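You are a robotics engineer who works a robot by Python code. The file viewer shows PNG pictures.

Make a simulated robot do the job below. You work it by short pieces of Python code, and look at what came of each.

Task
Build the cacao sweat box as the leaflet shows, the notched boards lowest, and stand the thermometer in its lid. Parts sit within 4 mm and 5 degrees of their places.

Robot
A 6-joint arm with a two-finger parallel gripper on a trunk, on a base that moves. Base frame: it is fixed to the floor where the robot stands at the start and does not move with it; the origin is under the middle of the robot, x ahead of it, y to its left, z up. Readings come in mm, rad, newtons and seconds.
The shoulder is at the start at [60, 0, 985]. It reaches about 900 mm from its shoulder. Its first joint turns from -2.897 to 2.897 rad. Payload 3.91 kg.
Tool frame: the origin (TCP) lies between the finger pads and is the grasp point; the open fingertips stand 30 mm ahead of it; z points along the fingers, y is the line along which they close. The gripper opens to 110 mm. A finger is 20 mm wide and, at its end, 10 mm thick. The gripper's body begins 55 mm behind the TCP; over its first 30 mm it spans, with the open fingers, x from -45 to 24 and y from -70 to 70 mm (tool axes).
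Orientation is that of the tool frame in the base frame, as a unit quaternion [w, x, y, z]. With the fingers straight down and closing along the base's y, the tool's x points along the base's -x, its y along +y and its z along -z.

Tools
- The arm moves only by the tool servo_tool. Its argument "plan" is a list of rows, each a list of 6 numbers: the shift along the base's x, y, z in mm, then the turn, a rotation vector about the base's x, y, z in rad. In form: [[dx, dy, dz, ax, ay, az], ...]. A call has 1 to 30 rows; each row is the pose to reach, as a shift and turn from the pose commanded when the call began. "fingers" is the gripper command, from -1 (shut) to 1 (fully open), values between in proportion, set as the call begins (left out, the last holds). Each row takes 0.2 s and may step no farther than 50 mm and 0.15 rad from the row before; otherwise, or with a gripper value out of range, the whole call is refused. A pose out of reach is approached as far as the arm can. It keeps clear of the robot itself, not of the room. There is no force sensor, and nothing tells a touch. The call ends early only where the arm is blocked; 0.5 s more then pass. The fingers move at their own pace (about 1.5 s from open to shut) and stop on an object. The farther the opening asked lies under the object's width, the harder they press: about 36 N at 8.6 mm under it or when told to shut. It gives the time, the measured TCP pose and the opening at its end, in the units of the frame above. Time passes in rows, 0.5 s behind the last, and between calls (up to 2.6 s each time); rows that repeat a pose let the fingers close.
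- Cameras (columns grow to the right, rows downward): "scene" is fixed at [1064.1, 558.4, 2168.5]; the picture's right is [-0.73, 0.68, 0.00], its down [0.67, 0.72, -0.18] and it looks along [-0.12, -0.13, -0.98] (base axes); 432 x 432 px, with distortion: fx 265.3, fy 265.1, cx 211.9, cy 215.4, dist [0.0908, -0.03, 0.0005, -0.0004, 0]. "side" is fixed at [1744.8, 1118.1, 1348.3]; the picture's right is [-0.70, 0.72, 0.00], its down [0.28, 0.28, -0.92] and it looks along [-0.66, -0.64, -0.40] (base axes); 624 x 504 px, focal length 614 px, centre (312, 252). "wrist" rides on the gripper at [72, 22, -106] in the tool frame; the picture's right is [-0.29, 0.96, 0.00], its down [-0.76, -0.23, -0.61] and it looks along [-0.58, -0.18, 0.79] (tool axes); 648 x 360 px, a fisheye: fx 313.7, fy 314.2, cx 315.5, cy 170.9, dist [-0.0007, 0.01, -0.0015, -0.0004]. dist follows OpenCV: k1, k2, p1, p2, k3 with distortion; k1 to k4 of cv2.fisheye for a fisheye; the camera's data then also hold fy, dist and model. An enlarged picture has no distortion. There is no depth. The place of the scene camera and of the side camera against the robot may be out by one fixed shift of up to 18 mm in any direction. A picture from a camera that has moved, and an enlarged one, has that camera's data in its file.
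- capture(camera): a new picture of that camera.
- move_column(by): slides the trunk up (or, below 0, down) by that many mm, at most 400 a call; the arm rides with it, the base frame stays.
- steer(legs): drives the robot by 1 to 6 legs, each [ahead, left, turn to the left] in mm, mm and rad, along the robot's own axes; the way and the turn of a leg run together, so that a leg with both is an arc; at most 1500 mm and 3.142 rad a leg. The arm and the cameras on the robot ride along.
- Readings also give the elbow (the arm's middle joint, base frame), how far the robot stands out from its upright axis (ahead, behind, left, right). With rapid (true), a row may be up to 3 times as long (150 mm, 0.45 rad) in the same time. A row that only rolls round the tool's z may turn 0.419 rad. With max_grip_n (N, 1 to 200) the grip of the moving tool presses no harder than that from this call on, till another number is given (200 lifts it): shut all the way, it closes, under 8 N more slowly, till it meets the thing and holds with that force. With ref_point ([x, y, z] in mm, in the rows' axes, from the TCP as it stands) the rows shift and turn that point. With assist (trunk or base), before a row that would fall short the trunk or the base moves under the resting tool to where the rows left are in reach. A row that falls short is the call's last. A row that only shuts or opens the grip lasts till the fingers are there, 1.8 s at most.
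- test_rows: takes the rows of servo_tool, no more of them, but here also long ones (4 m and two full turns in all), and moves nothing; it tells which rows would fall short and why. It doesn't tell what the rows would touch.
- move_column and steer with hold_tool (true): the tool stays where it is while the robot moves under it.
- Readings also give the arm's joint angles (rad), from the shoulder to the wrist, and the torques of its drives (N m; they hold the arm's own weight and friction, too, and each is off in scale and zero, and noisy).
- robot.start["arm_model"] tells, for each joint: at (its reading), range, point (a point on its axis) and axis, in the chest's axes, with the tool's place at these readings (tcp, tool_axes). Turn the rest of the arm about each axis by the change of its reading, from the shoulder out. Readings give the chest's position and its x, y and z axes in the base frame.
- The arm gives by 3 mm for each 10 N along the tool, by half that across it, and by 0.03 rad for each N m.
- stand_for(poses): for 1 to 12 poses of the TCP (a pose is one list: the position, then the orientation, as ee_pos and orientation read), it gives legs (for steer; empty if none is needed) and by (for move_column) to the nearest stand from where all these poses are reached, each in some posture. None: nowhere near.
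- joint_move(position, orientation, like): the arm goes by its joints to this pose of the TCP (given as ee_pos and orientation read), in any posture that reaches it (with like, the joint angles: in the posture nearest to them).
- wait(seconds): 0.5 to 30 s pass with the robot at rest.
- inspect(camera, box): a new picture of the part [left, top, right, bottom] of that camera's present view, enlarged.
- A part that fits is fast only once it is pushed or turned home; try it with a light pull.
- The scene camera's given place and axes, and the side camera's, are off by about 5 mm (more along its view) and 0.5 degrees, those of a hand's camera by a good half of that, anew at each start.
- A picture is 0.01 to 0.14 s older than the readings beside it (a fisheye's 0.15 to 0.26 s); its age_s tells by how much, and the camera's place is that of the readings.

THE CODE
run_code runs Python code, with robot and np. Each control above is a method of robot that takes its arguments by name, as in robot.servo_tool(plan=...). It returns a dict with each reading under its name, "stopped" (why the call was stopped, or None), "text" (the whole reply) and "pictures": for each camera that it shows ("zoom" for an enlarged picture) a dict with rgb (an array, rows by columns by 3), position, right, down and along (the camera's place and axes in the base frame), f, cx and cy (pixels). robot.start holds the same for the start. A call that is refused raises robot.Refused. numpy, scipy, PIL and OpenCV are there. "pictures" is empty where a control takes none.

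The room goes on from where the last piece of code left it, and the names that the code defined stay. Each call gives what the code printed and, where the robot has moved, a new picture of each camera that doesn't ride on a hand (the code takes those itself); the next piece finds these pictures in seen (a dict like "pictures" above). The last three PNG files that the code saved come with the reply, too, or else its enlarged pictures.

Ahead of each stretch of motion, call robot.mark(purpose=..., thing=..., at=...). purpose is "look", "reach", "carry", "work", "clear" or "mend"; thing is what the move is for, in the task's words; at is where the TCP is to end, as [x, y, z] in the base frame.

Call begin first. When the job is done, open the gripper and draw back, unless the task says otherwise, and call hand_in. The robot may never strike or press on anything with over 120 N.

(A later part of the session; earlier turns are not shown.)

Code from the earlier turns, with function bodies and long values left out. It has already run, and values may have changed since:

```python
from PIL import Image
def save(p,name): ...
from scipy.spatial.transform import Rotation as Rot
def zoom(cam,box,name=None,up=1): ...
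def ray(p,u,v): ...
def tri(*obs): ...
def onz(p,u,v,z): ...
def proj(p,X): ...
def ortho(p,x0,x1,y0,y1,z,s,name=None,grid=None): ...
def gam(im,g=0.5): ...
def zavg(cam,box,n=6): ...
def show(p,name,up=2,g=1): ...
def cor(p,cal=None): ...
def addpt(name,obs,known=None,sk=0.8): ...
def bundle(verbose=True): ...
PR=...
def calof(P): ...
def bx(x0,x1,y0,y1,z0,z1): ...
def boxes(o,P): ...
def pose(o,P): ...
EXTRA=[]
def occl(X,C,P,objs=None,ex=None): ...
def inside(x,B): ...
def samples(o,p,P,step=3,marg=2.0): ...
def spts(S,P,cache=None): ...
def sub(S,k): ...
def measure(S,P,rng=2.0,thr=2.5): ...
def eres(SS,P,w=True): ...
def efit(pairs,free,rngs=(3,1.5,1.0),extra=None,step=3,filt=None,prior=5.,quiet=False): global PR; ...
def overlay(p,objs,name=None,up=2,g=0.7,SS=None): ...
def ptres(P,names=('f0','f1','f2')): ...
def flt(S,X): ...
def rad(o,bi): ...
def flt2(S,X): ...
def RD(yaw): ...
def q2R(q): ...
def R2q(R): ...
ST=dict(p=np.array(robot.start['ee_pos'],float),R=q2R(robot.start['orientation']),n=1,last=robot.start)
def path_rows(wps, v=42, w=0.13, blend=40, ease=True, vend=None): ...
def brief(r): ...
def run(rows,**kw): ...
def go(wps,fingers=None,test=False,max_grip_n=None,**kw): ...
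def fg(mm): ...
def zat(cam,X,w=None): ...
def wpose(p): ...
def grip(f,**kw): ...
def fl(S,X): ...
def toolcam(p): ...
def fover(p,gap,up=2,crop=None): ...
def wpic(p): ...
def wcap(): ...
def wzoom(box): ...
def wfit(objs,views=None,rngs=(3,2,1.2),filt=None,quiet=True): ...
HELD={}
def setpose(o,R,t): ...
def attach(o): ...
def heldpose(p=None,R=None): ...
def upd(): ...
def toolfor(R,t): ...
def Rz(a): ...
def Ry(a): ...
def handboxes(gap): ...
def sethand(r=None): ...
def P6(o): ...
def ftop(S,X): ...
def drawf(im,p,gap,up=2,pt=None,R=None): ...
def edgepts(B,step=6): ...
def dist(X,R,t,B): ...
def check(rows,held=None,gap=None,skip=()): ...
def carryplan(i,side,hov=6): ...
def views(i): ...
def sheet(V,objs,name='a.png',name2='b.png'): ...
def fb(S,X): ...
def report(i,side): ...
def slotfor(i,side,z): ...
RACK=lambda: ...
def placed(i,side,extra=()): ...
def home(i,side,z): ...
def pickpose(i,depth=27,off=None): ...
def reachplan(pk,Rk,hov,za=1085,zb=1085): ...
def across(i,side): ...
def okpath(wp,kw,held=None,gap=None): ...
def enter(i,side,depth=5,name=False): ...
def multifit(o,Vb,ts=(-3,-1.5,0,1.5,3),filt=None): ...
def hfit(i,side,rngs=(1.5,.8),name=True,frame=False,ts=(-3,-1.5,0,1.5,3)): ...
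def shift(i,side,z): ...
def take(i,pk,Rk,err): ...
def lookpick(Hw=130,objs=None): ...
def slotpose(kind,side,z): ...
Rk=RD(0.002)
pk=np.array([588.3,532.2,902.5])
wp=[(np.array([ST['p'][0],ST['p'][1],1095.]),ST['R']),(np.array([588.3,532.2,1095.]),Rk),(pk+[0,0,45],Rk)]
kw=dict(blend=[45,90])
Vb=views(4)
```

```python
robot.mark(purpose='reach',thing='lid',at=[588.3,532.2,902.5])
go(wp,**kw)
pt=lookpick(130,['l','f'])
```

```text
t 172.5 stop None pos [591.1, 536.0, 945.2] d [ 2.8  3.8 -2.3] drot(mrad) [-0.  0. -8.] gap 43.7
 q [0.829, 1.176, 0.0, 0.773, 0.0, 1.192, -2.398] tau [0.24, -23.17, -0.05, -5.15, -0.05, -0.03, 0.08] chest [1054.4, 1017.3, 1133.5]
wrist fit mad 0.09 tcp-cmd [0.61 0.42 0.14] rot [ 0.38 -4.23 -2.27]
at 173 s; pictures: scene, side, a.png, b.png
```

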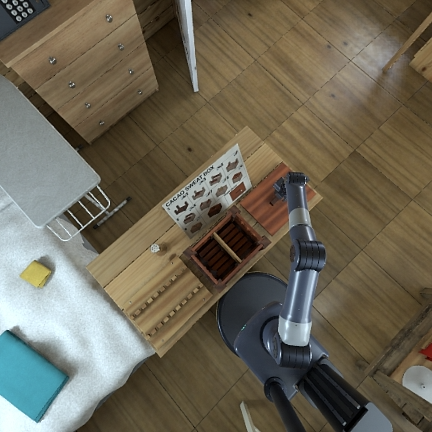

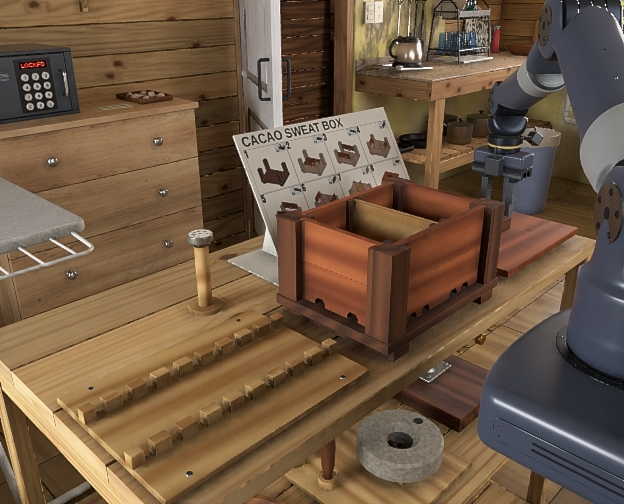

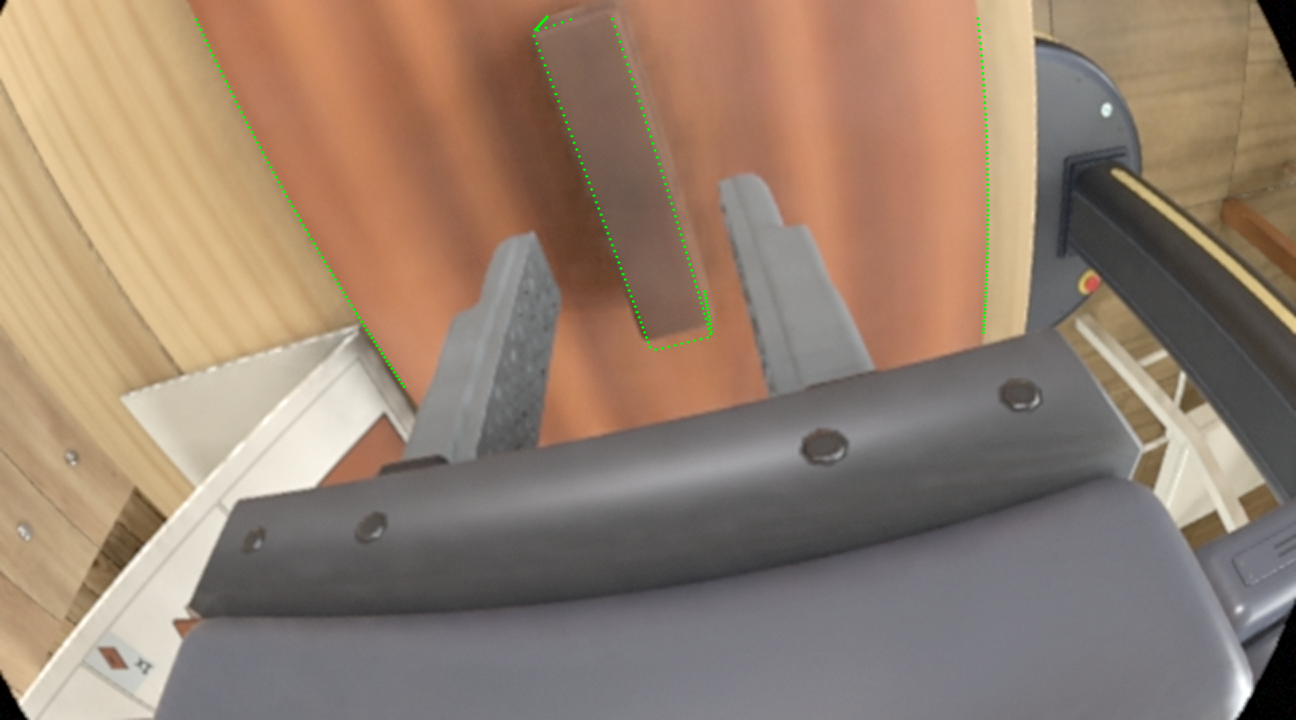

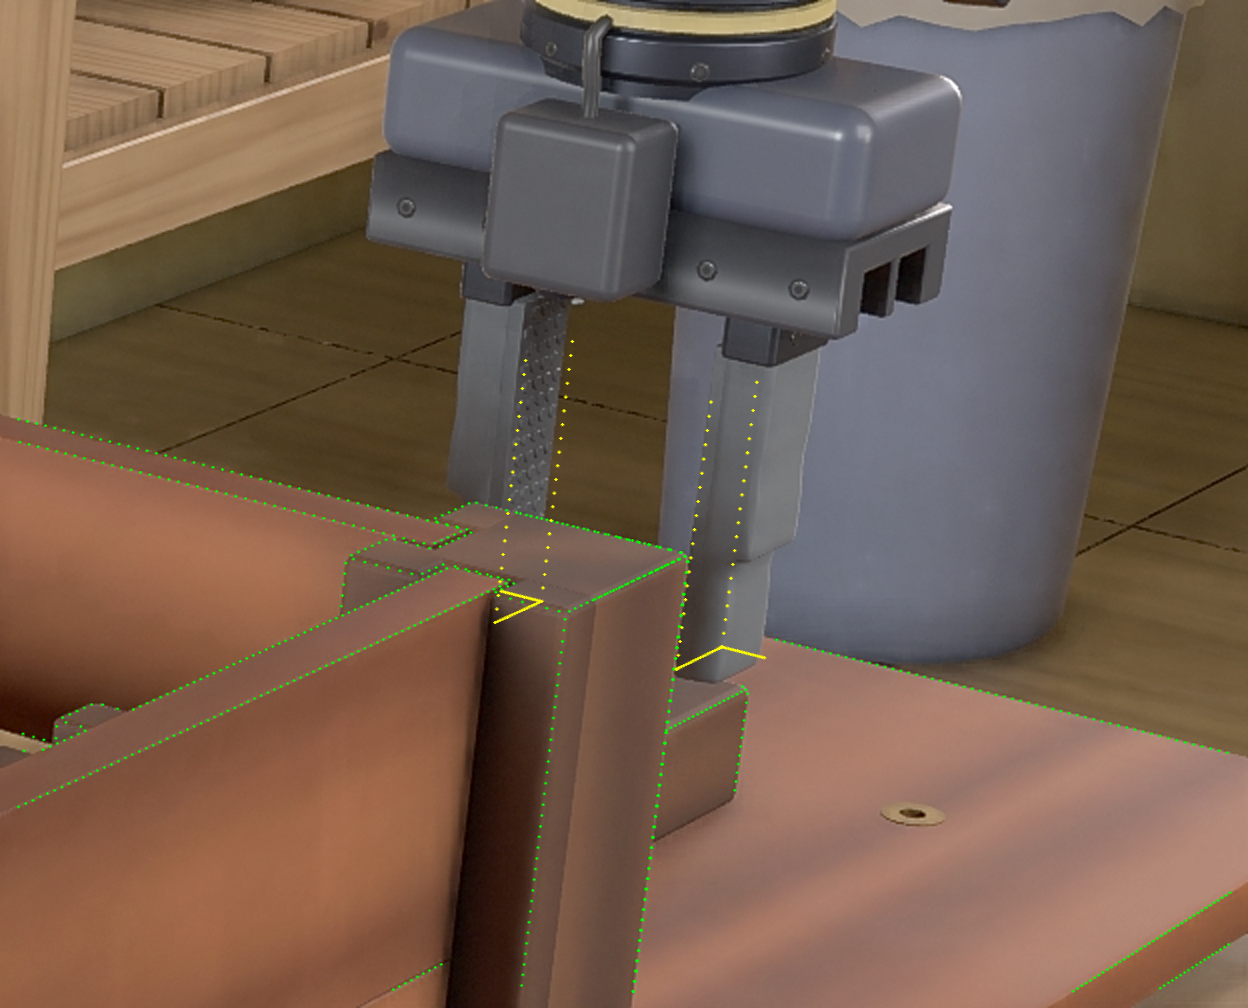

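```python
wz=wzoom([220,0,420,190])
e=EXTRA[1];EXTRA[1]=(e[0],e[1],e[2][[0,1,4,5,6,7]]);overlay(wz,['l'],'a.png',2);EXTRA[1]=e
s1=zat('scene',np.array([588,532,880.]),100);overlay(s1,['l'],'b.png',2)
s2=zat('scene',np.array([957,538,1000.]),100);overlay(s2,[],'c.png',2,g=0.55)
```

```text
at 173 s; pictures: a.png, b.png, c.png
```

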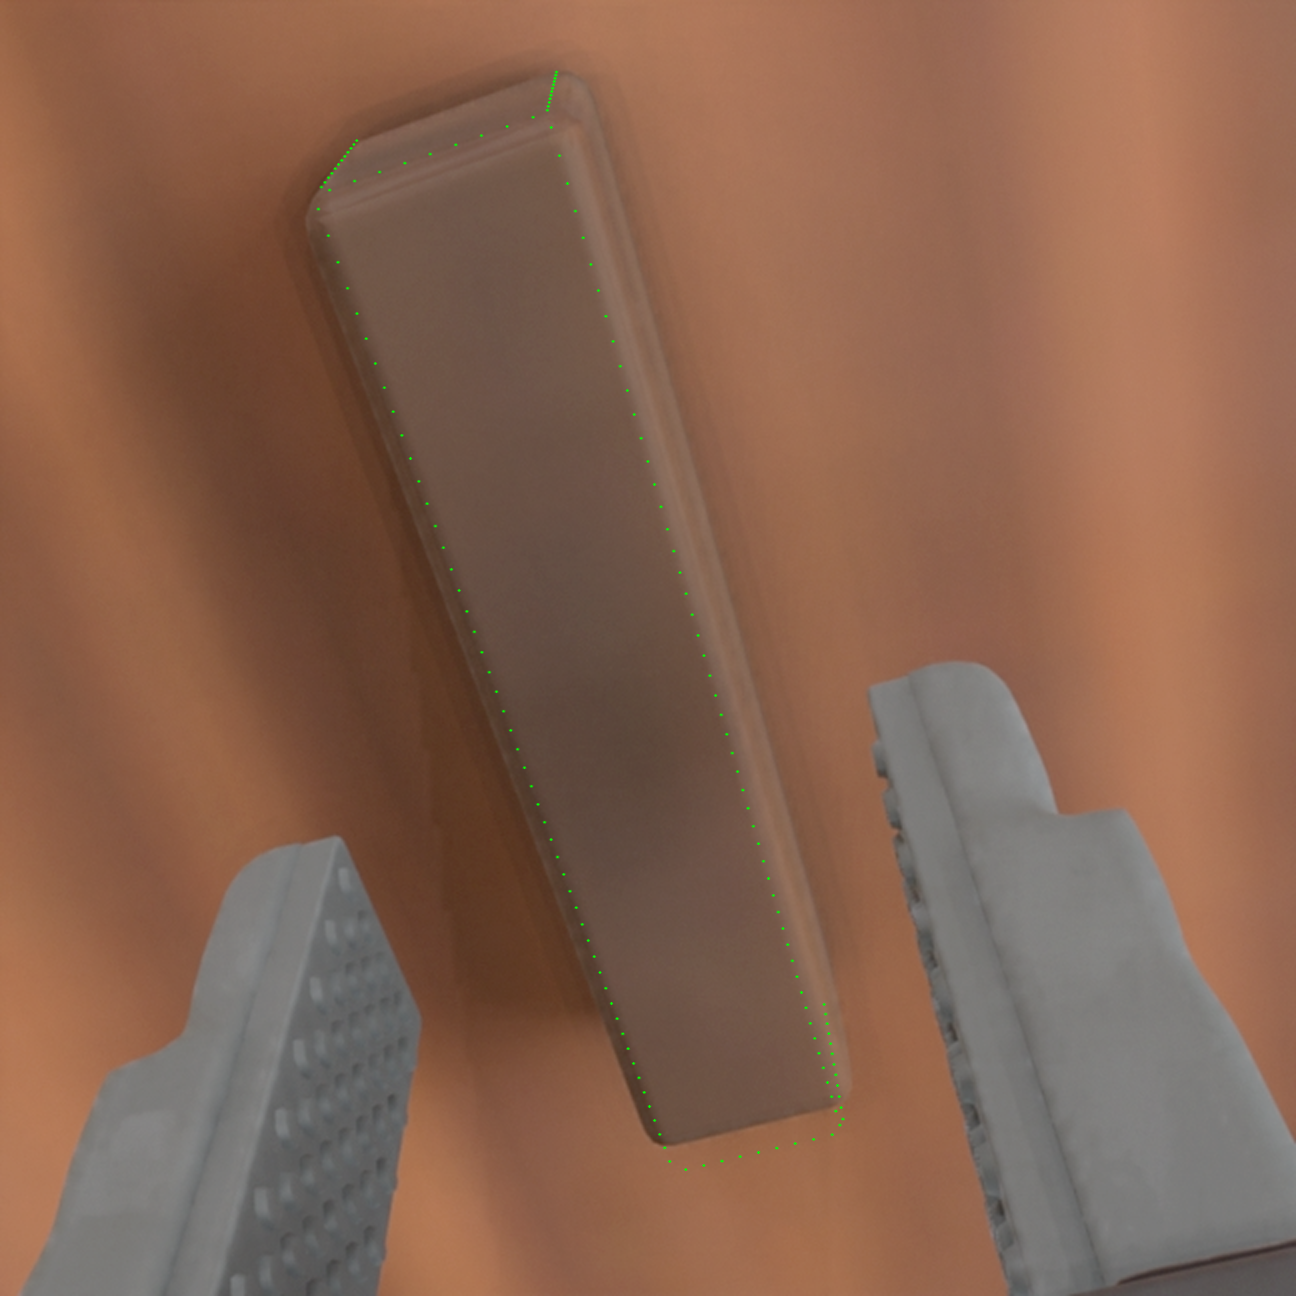

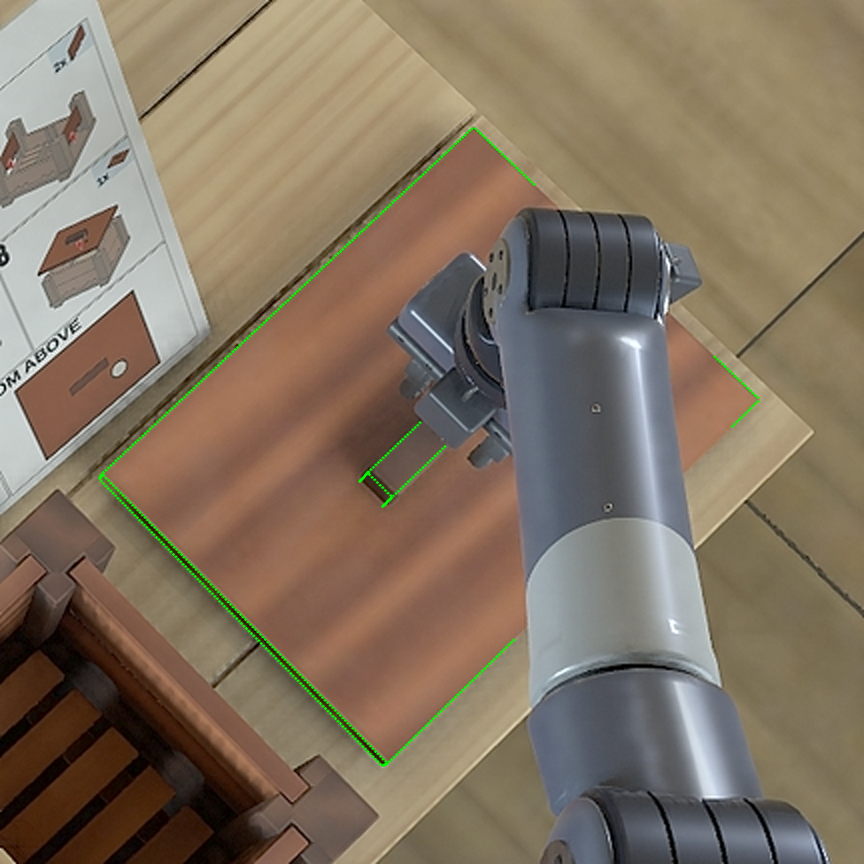

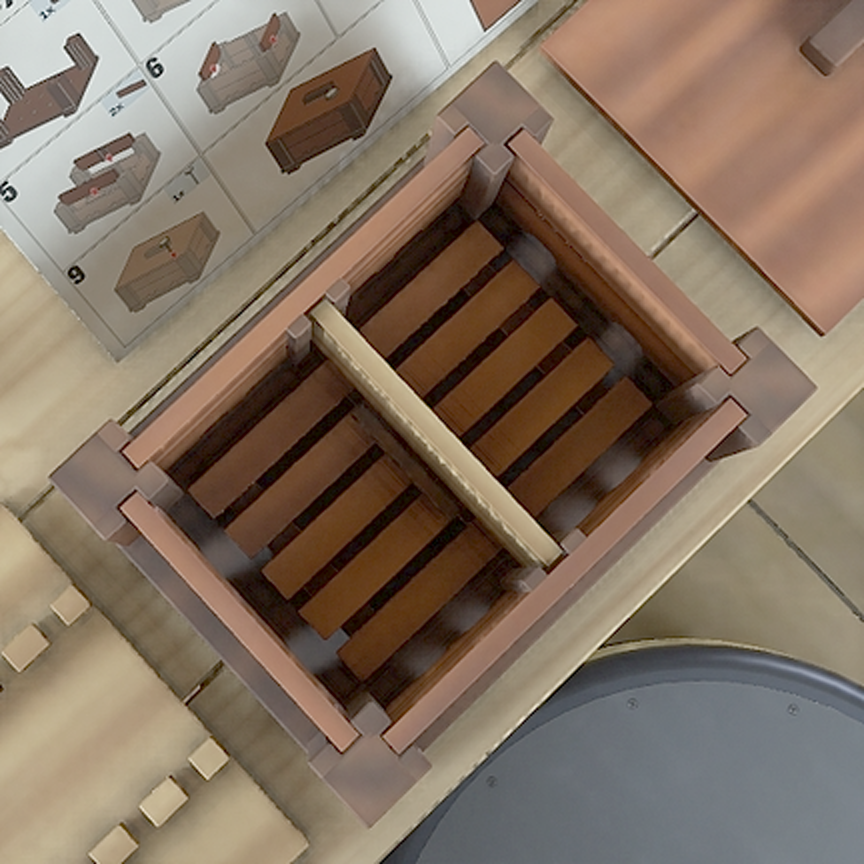

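```python
PR['KL']=100.;PR['KW']=23.5
pk=np.array([587.3,532.2,902.5])
robot.mark(purpose='reach',thing='lid',at=[float(v) for v in pk])
go([(pk,Rk)],v=25)
grip(-1)
sethand()
def lviews():
    R,t=pose('l',PR)
    V=[zat('side',t+R@[sx*135,sy*100,-5],104) for sx,sy in((1,1),(1,-1),(-1,1),(-1,-1))]
    V+=[zat('scene',t+R@[sx*125,sy*90,0],56) for sx,sy in((1,1),(1,-1),(-1,1),(-1,-1))]
    return V
fl=lambda S,X:(S['bi']==0) if S['o']=='l' else np.ones(len(X),bool)
V=lviews();efit([('l',p) for p in V],P6('l'),(2,1),filt=fl,step=2)
attach('l');print(HELD)
w=wcap();Image.fromarray(overlay(w,[],None,2)).save('a.png')
Hd=zat('side',ST['p'],130);overlay(Hd,['l'],'b.png',2)
```

```text
t 173.8 stop None pos [591.0, 535.2, 900.0] d [ 3.7  3.  -2.5] drot(mrad) [ 0.  0. -8.] gap 43.7
 q [0.829, 1.251, 0.0, 0.766, 0.0, 1.126, -2.398] tau [0.05, -22.76, -0.04, -5.2, -0.04, -0.05, 0.11] chest [1054.4, 1017.3, 1133.5]
t 174.5 stop None pos [591.3, 535.2, 899.9] d [ 4.   3.  -2.6] drot(mrad) [-2.  2. -6.] gap 23.8
 q [0.829, 1.248, 0.0, 0.771, 0.002, 1.119, -2.4] tau [0.46, -22.57, -0.09, -5.13, -0.06, 0.05, 0.18] chest [1054.4, 1017.3, 1133.5]
n 1340 mad 0.08
lx=588.05(0.06) ly=532.34(0.06) lz=867.70(0.12) lyaw=2.01(0.47) lrx=-1.24(1.04) lry=0.11(0.52)
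{'o': 'l', 'R': array([[-1.,  0., -0.],
       [ 0.,  1.,  0.],
       [ 0.,  0., -1.]]), 't': array([-0.75,  0.14, 34.8 ])}
at 175 s; pictures: scene, side, a.png, b.png
```

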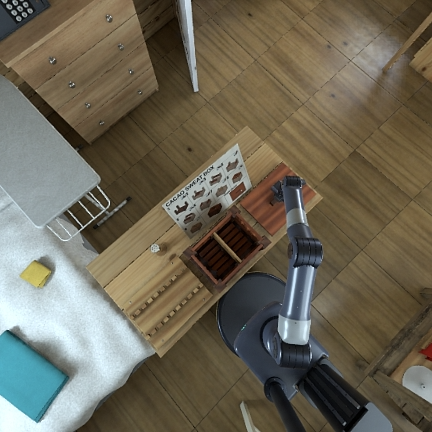

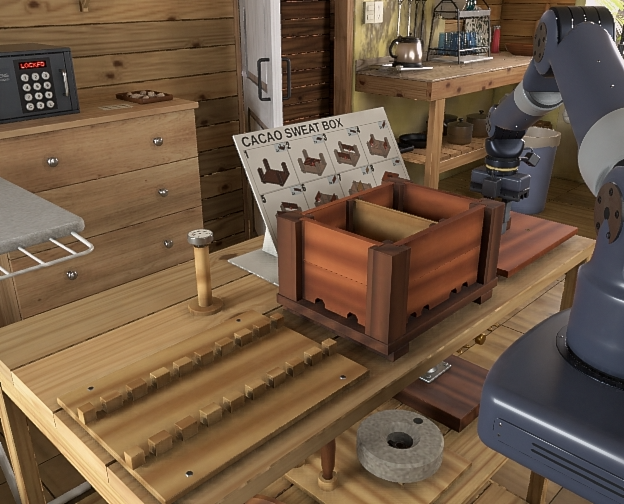

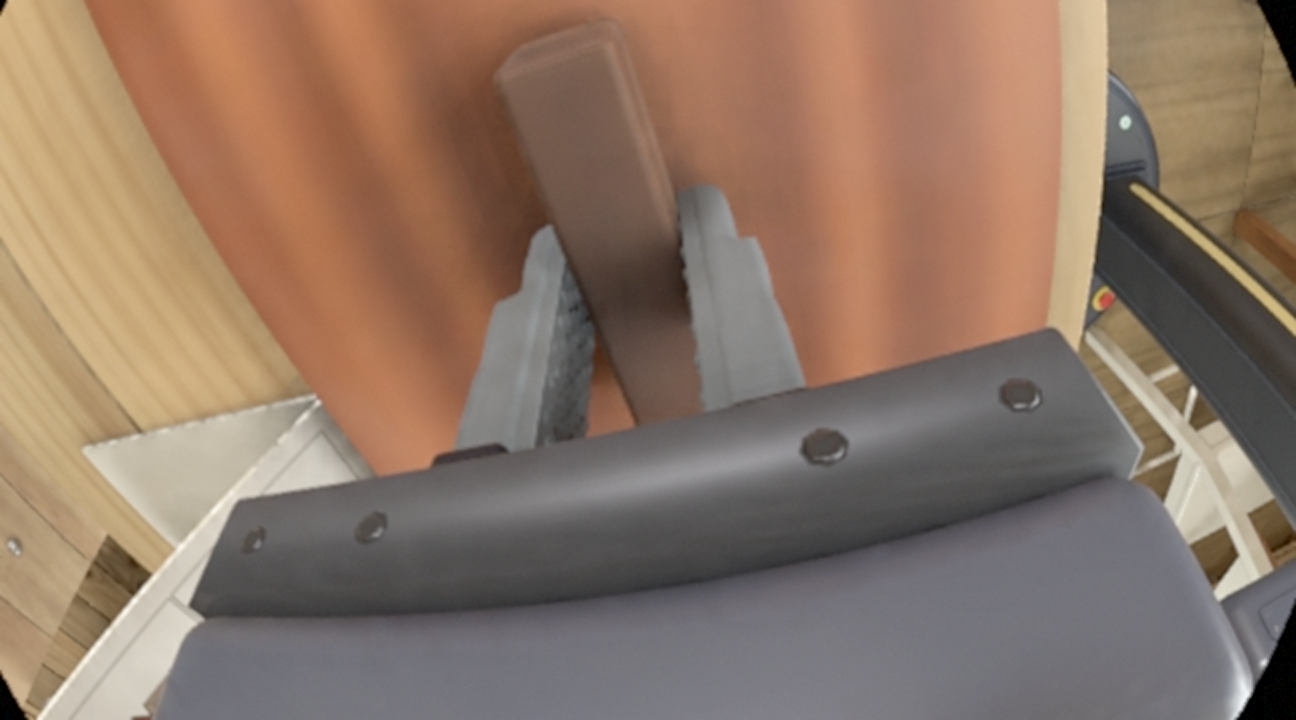

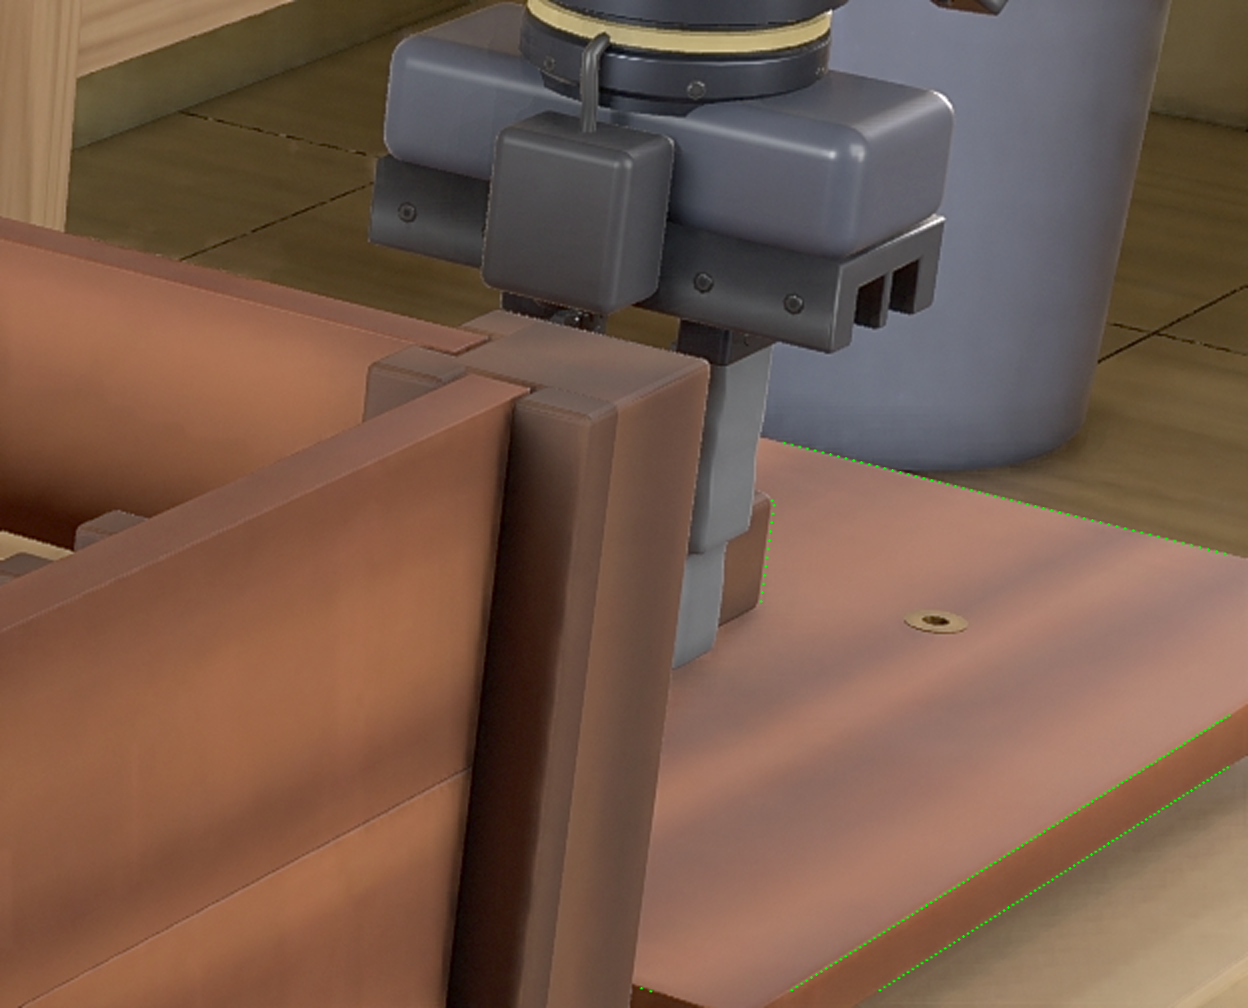

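```python
LT0=np.array([957.42,538.0,1030.7]);RL=Rot.from_rotvec([0,0,0.0018]).as_matrix()
pl,Rl=toolfor(RL,LT0);Rl=ST['R'];print(pl)
wp=[(np.array([ST['p'][0],ST['p'][1],1120.]),Rl),(np.array([pl[0],pl[1],1120.]),Rl),(pl+[0,0,24],Rl)];kw=dict(blend=[50,25],v=36)
okpath(wp,kw,'l')
robot.mark(purpose='carry',thing='lid',at=[float(v) for v in pl])
go(wp,**kw);upd()
V=lviews()
efit([('l',p) for p in V],P6('l'),(4,2,1),filt=fl,step=2)
overlay(V[0],['l'],'a.png',2);overlay(V[2],['l'],'b.png',2)
overlay(zat('scene',np.array([957,538,1040.]),110),['l'],'c.png',2)
```

```text
[ 956.67  537.81 1065.5 ]
19 every row is in reach
0:z916 h105leaf o13leaf | 1:z943 h114leaf o20leaf | 2:z977 h129leaf o36leaf | 3:z1012 h147leaf o54leaf | 4:z1047 h164leaf o58f | 5:z1081 h182leaf o57f | 6:z1111 h198leaf o58f | 7:z1120 h177f o55f | 8:z1120 h148f o55b0 | 9:z1120 h122f o55b8 | 10:z1120 h98b0 o55b8 | 11:z1120 h79b0 o55b8 | 12:z1120 h73b0 o55b8 | 13:z1120 h73b0 o55b8 | 14:z1120 h75b0 o55b8 | 15:z1120 h81b4 o55b8 | 16:z1118 h75b4 o52f | 17:z1100 h57b4 o35f | 18:z1089 h47b4 o24f
t 179.4 stop None pos [959.8, 541.0, 1087.4] d [ 3.13  3.19 -2.1 ] drot(mrad) [-2. -0. -8.] gap 23.6
 q [0.222, 0.476, 0.0, 1.569, 0.0, 1.094, -1.791] tau [0.57, -15.75, -0.01, -6.71, 0.02, -0.05, 0.05] chest [1054.7, 1017.3, 1135.4]
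n 1334 mad 0.15
lx=955.27(0.05) ly=538.47(0.06) lz=1053.70(0.04) lyaw=0.01(0.44) lrx=-0.69(0.30) lry=-0.61(0.25)
at 179 s; pictures: scene, side, a.png, b.png, c.png
```

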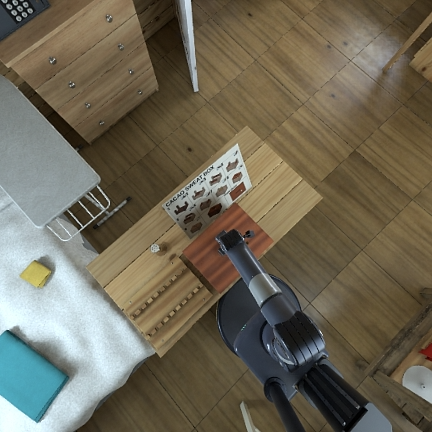

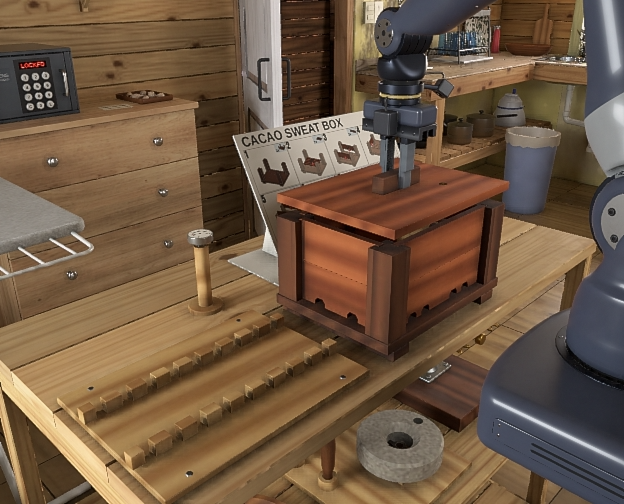

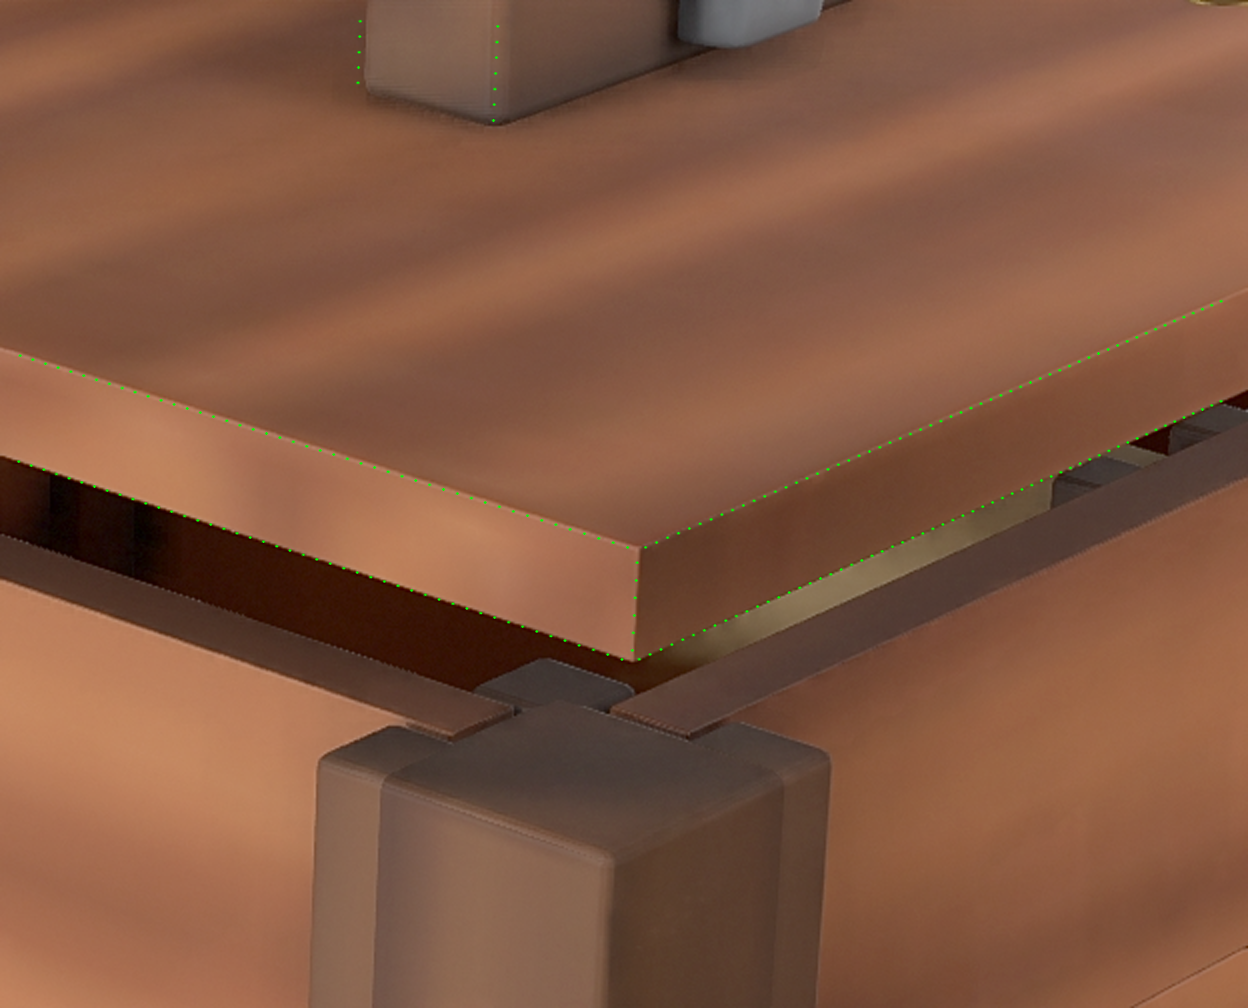

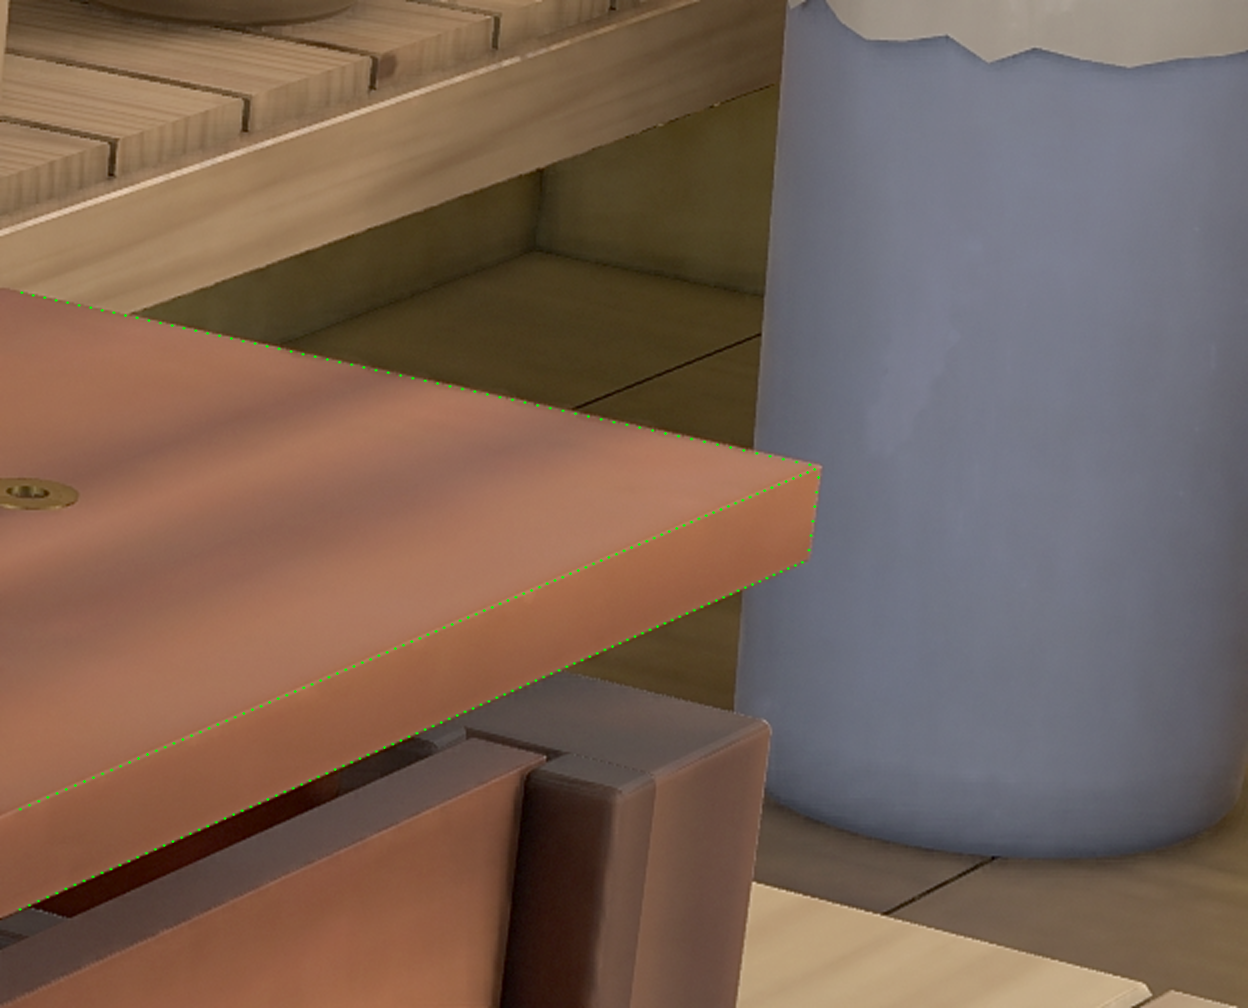

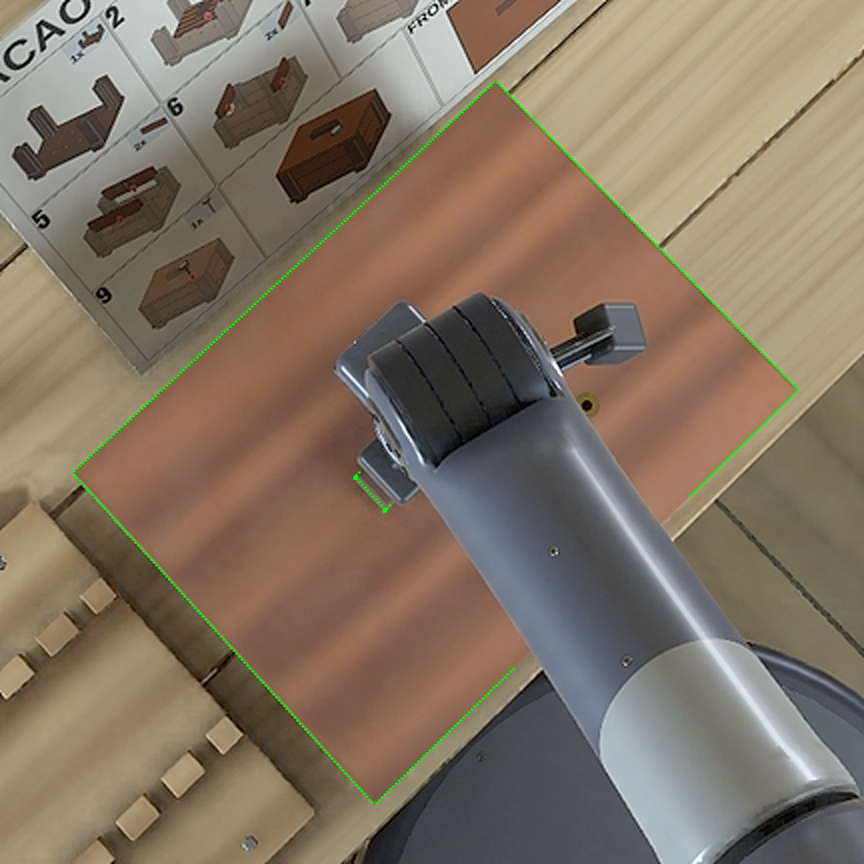

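```python
attach('l')
d=LT0-pose('l',PR)[1];print(d)
robot.mark(purpose='carry',thing='lid',at=[float(v) for v in ST['p']+d])
run([[d[0]*.6,d[1]*.6,-3,0,0,0],[d[0],d[1],-6.5,0,0,0],[d[0],d[1],-8,0,0,0]]);upd()
V=lviews()
efit([('l',p) for p in V],P6('l'),(2,1),filt=fl,step=2)
VF=[zat('side',np.array([957.4+sx*135,538+sy*100,z]),104) for sx,sy in((1,1),(1,-1),(-1,1)) for z in (900.,980.)]
old={k:PR[k] for k in P6('f')}
efit([('f',p) for p in VF],['fx','fy','fyaw'],(2,1),step=2)
overlay(V[0],['l','f'],'a.png',2)
```

```text
[  2.15  -0.47 -23.  ]
t 180.2 stop None pos [962.0, 540.5, 1078.4] d [ 3.18  3.15 -3.1 ] drot(mrad) [-2.  2. -8.] gap 23.6
 q [0.216, 0.489, 0.0, 1.578, 0.0, 1.073, -1.784] tau [0.67, -16.14, -0.11, -6.69, -0.02, 0.03, 0.05] chest [1054.7, 1017.2, 1135.4]
n 1335 mad 0.14
lx=957.07(0.05) ly=537.82(0.05) lz=1045.92(0.04) lyaw=-0.32(0.42) lrx=-0.27(0.30) lry=-0.58(0.24)
n 2104 mad 0.10
fx=957.29(0.05) fy=537.85(0.04) fyaw=1.40(0.17)
at 180 s; pictures: scene, side, a.png
```

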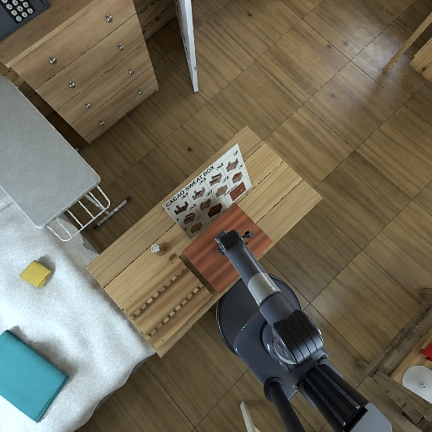

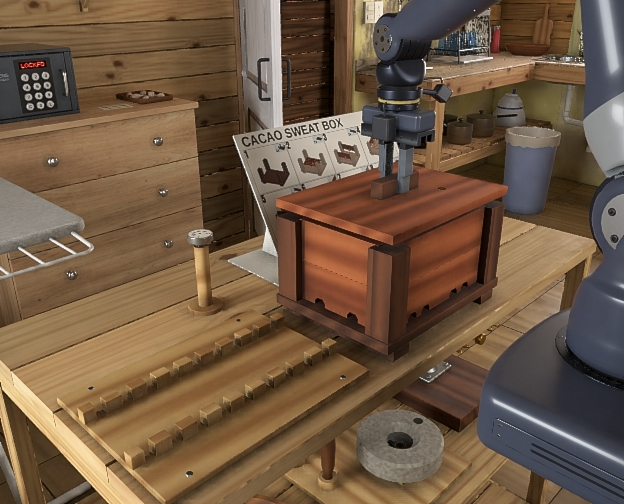

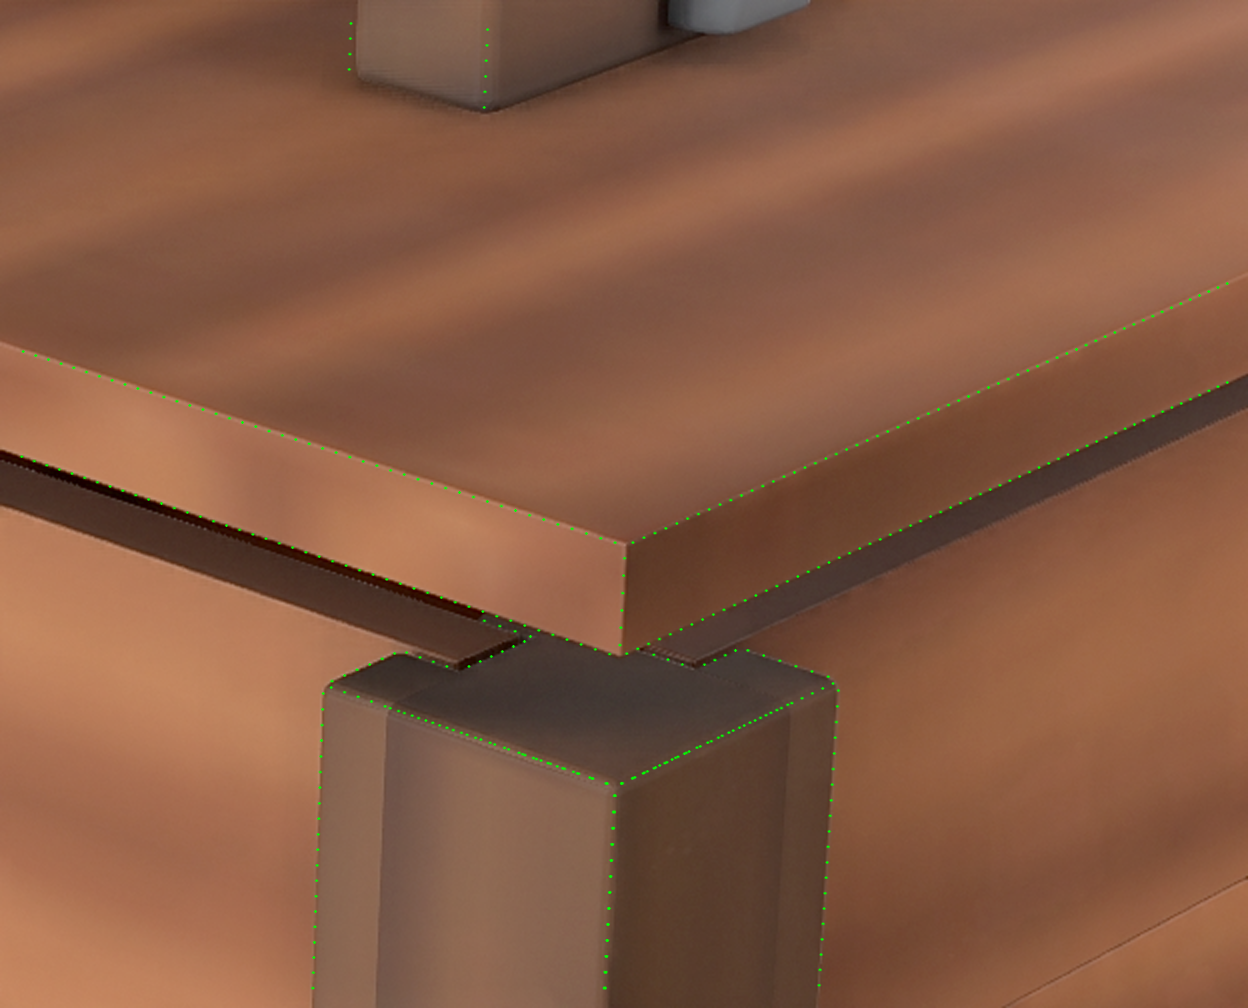

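```python
attach('l')
robot.mark(purpose='carry',thing='lid',at=[float(v) for v in ST['p']+[0.2,0,-16.2]])
run([[0.2,0,z,0,0,0] for z in(-3,-7,-11,-14,-16.2)]);upd()
PR['lz']=max(PR['lz'],1030.6)
V=lviews()
efit([('l',p) for p in V],P6('l'),(3,2,1),filt=fl,step=2)
overlay(V[0],['l'],'a.png',2);overlay(V[1],['l'],'b.png',2);overlay(V[2],['l'],'c.png',2)
```

```text
t 181.5 stop None pos [963.5, 541.4, 1063.2] d [ 4.48  4.05 -2.1 ] drot(mrad) [-2.  2. -6.] gap 23.6
 q [0.213, 0.513, 0.0, 1.593, 0.0, 1.031, -1.782] tau [-0.57, -13.85, -0.05, -5.65, 0.0, 0.08, 0.1] chest [1054.8, 1017.4, 1135.6]
n 1337 mad 0.17
lx=957.81(0.05) ly=537.27(0.05) lz=1030.75(0.04) lyaw=0.04(0.43) lrx=-0.47(0.32) lry=-0.83(0.26)
at 182 s; pictures: scene, side, a.png, b.png, c.png
```

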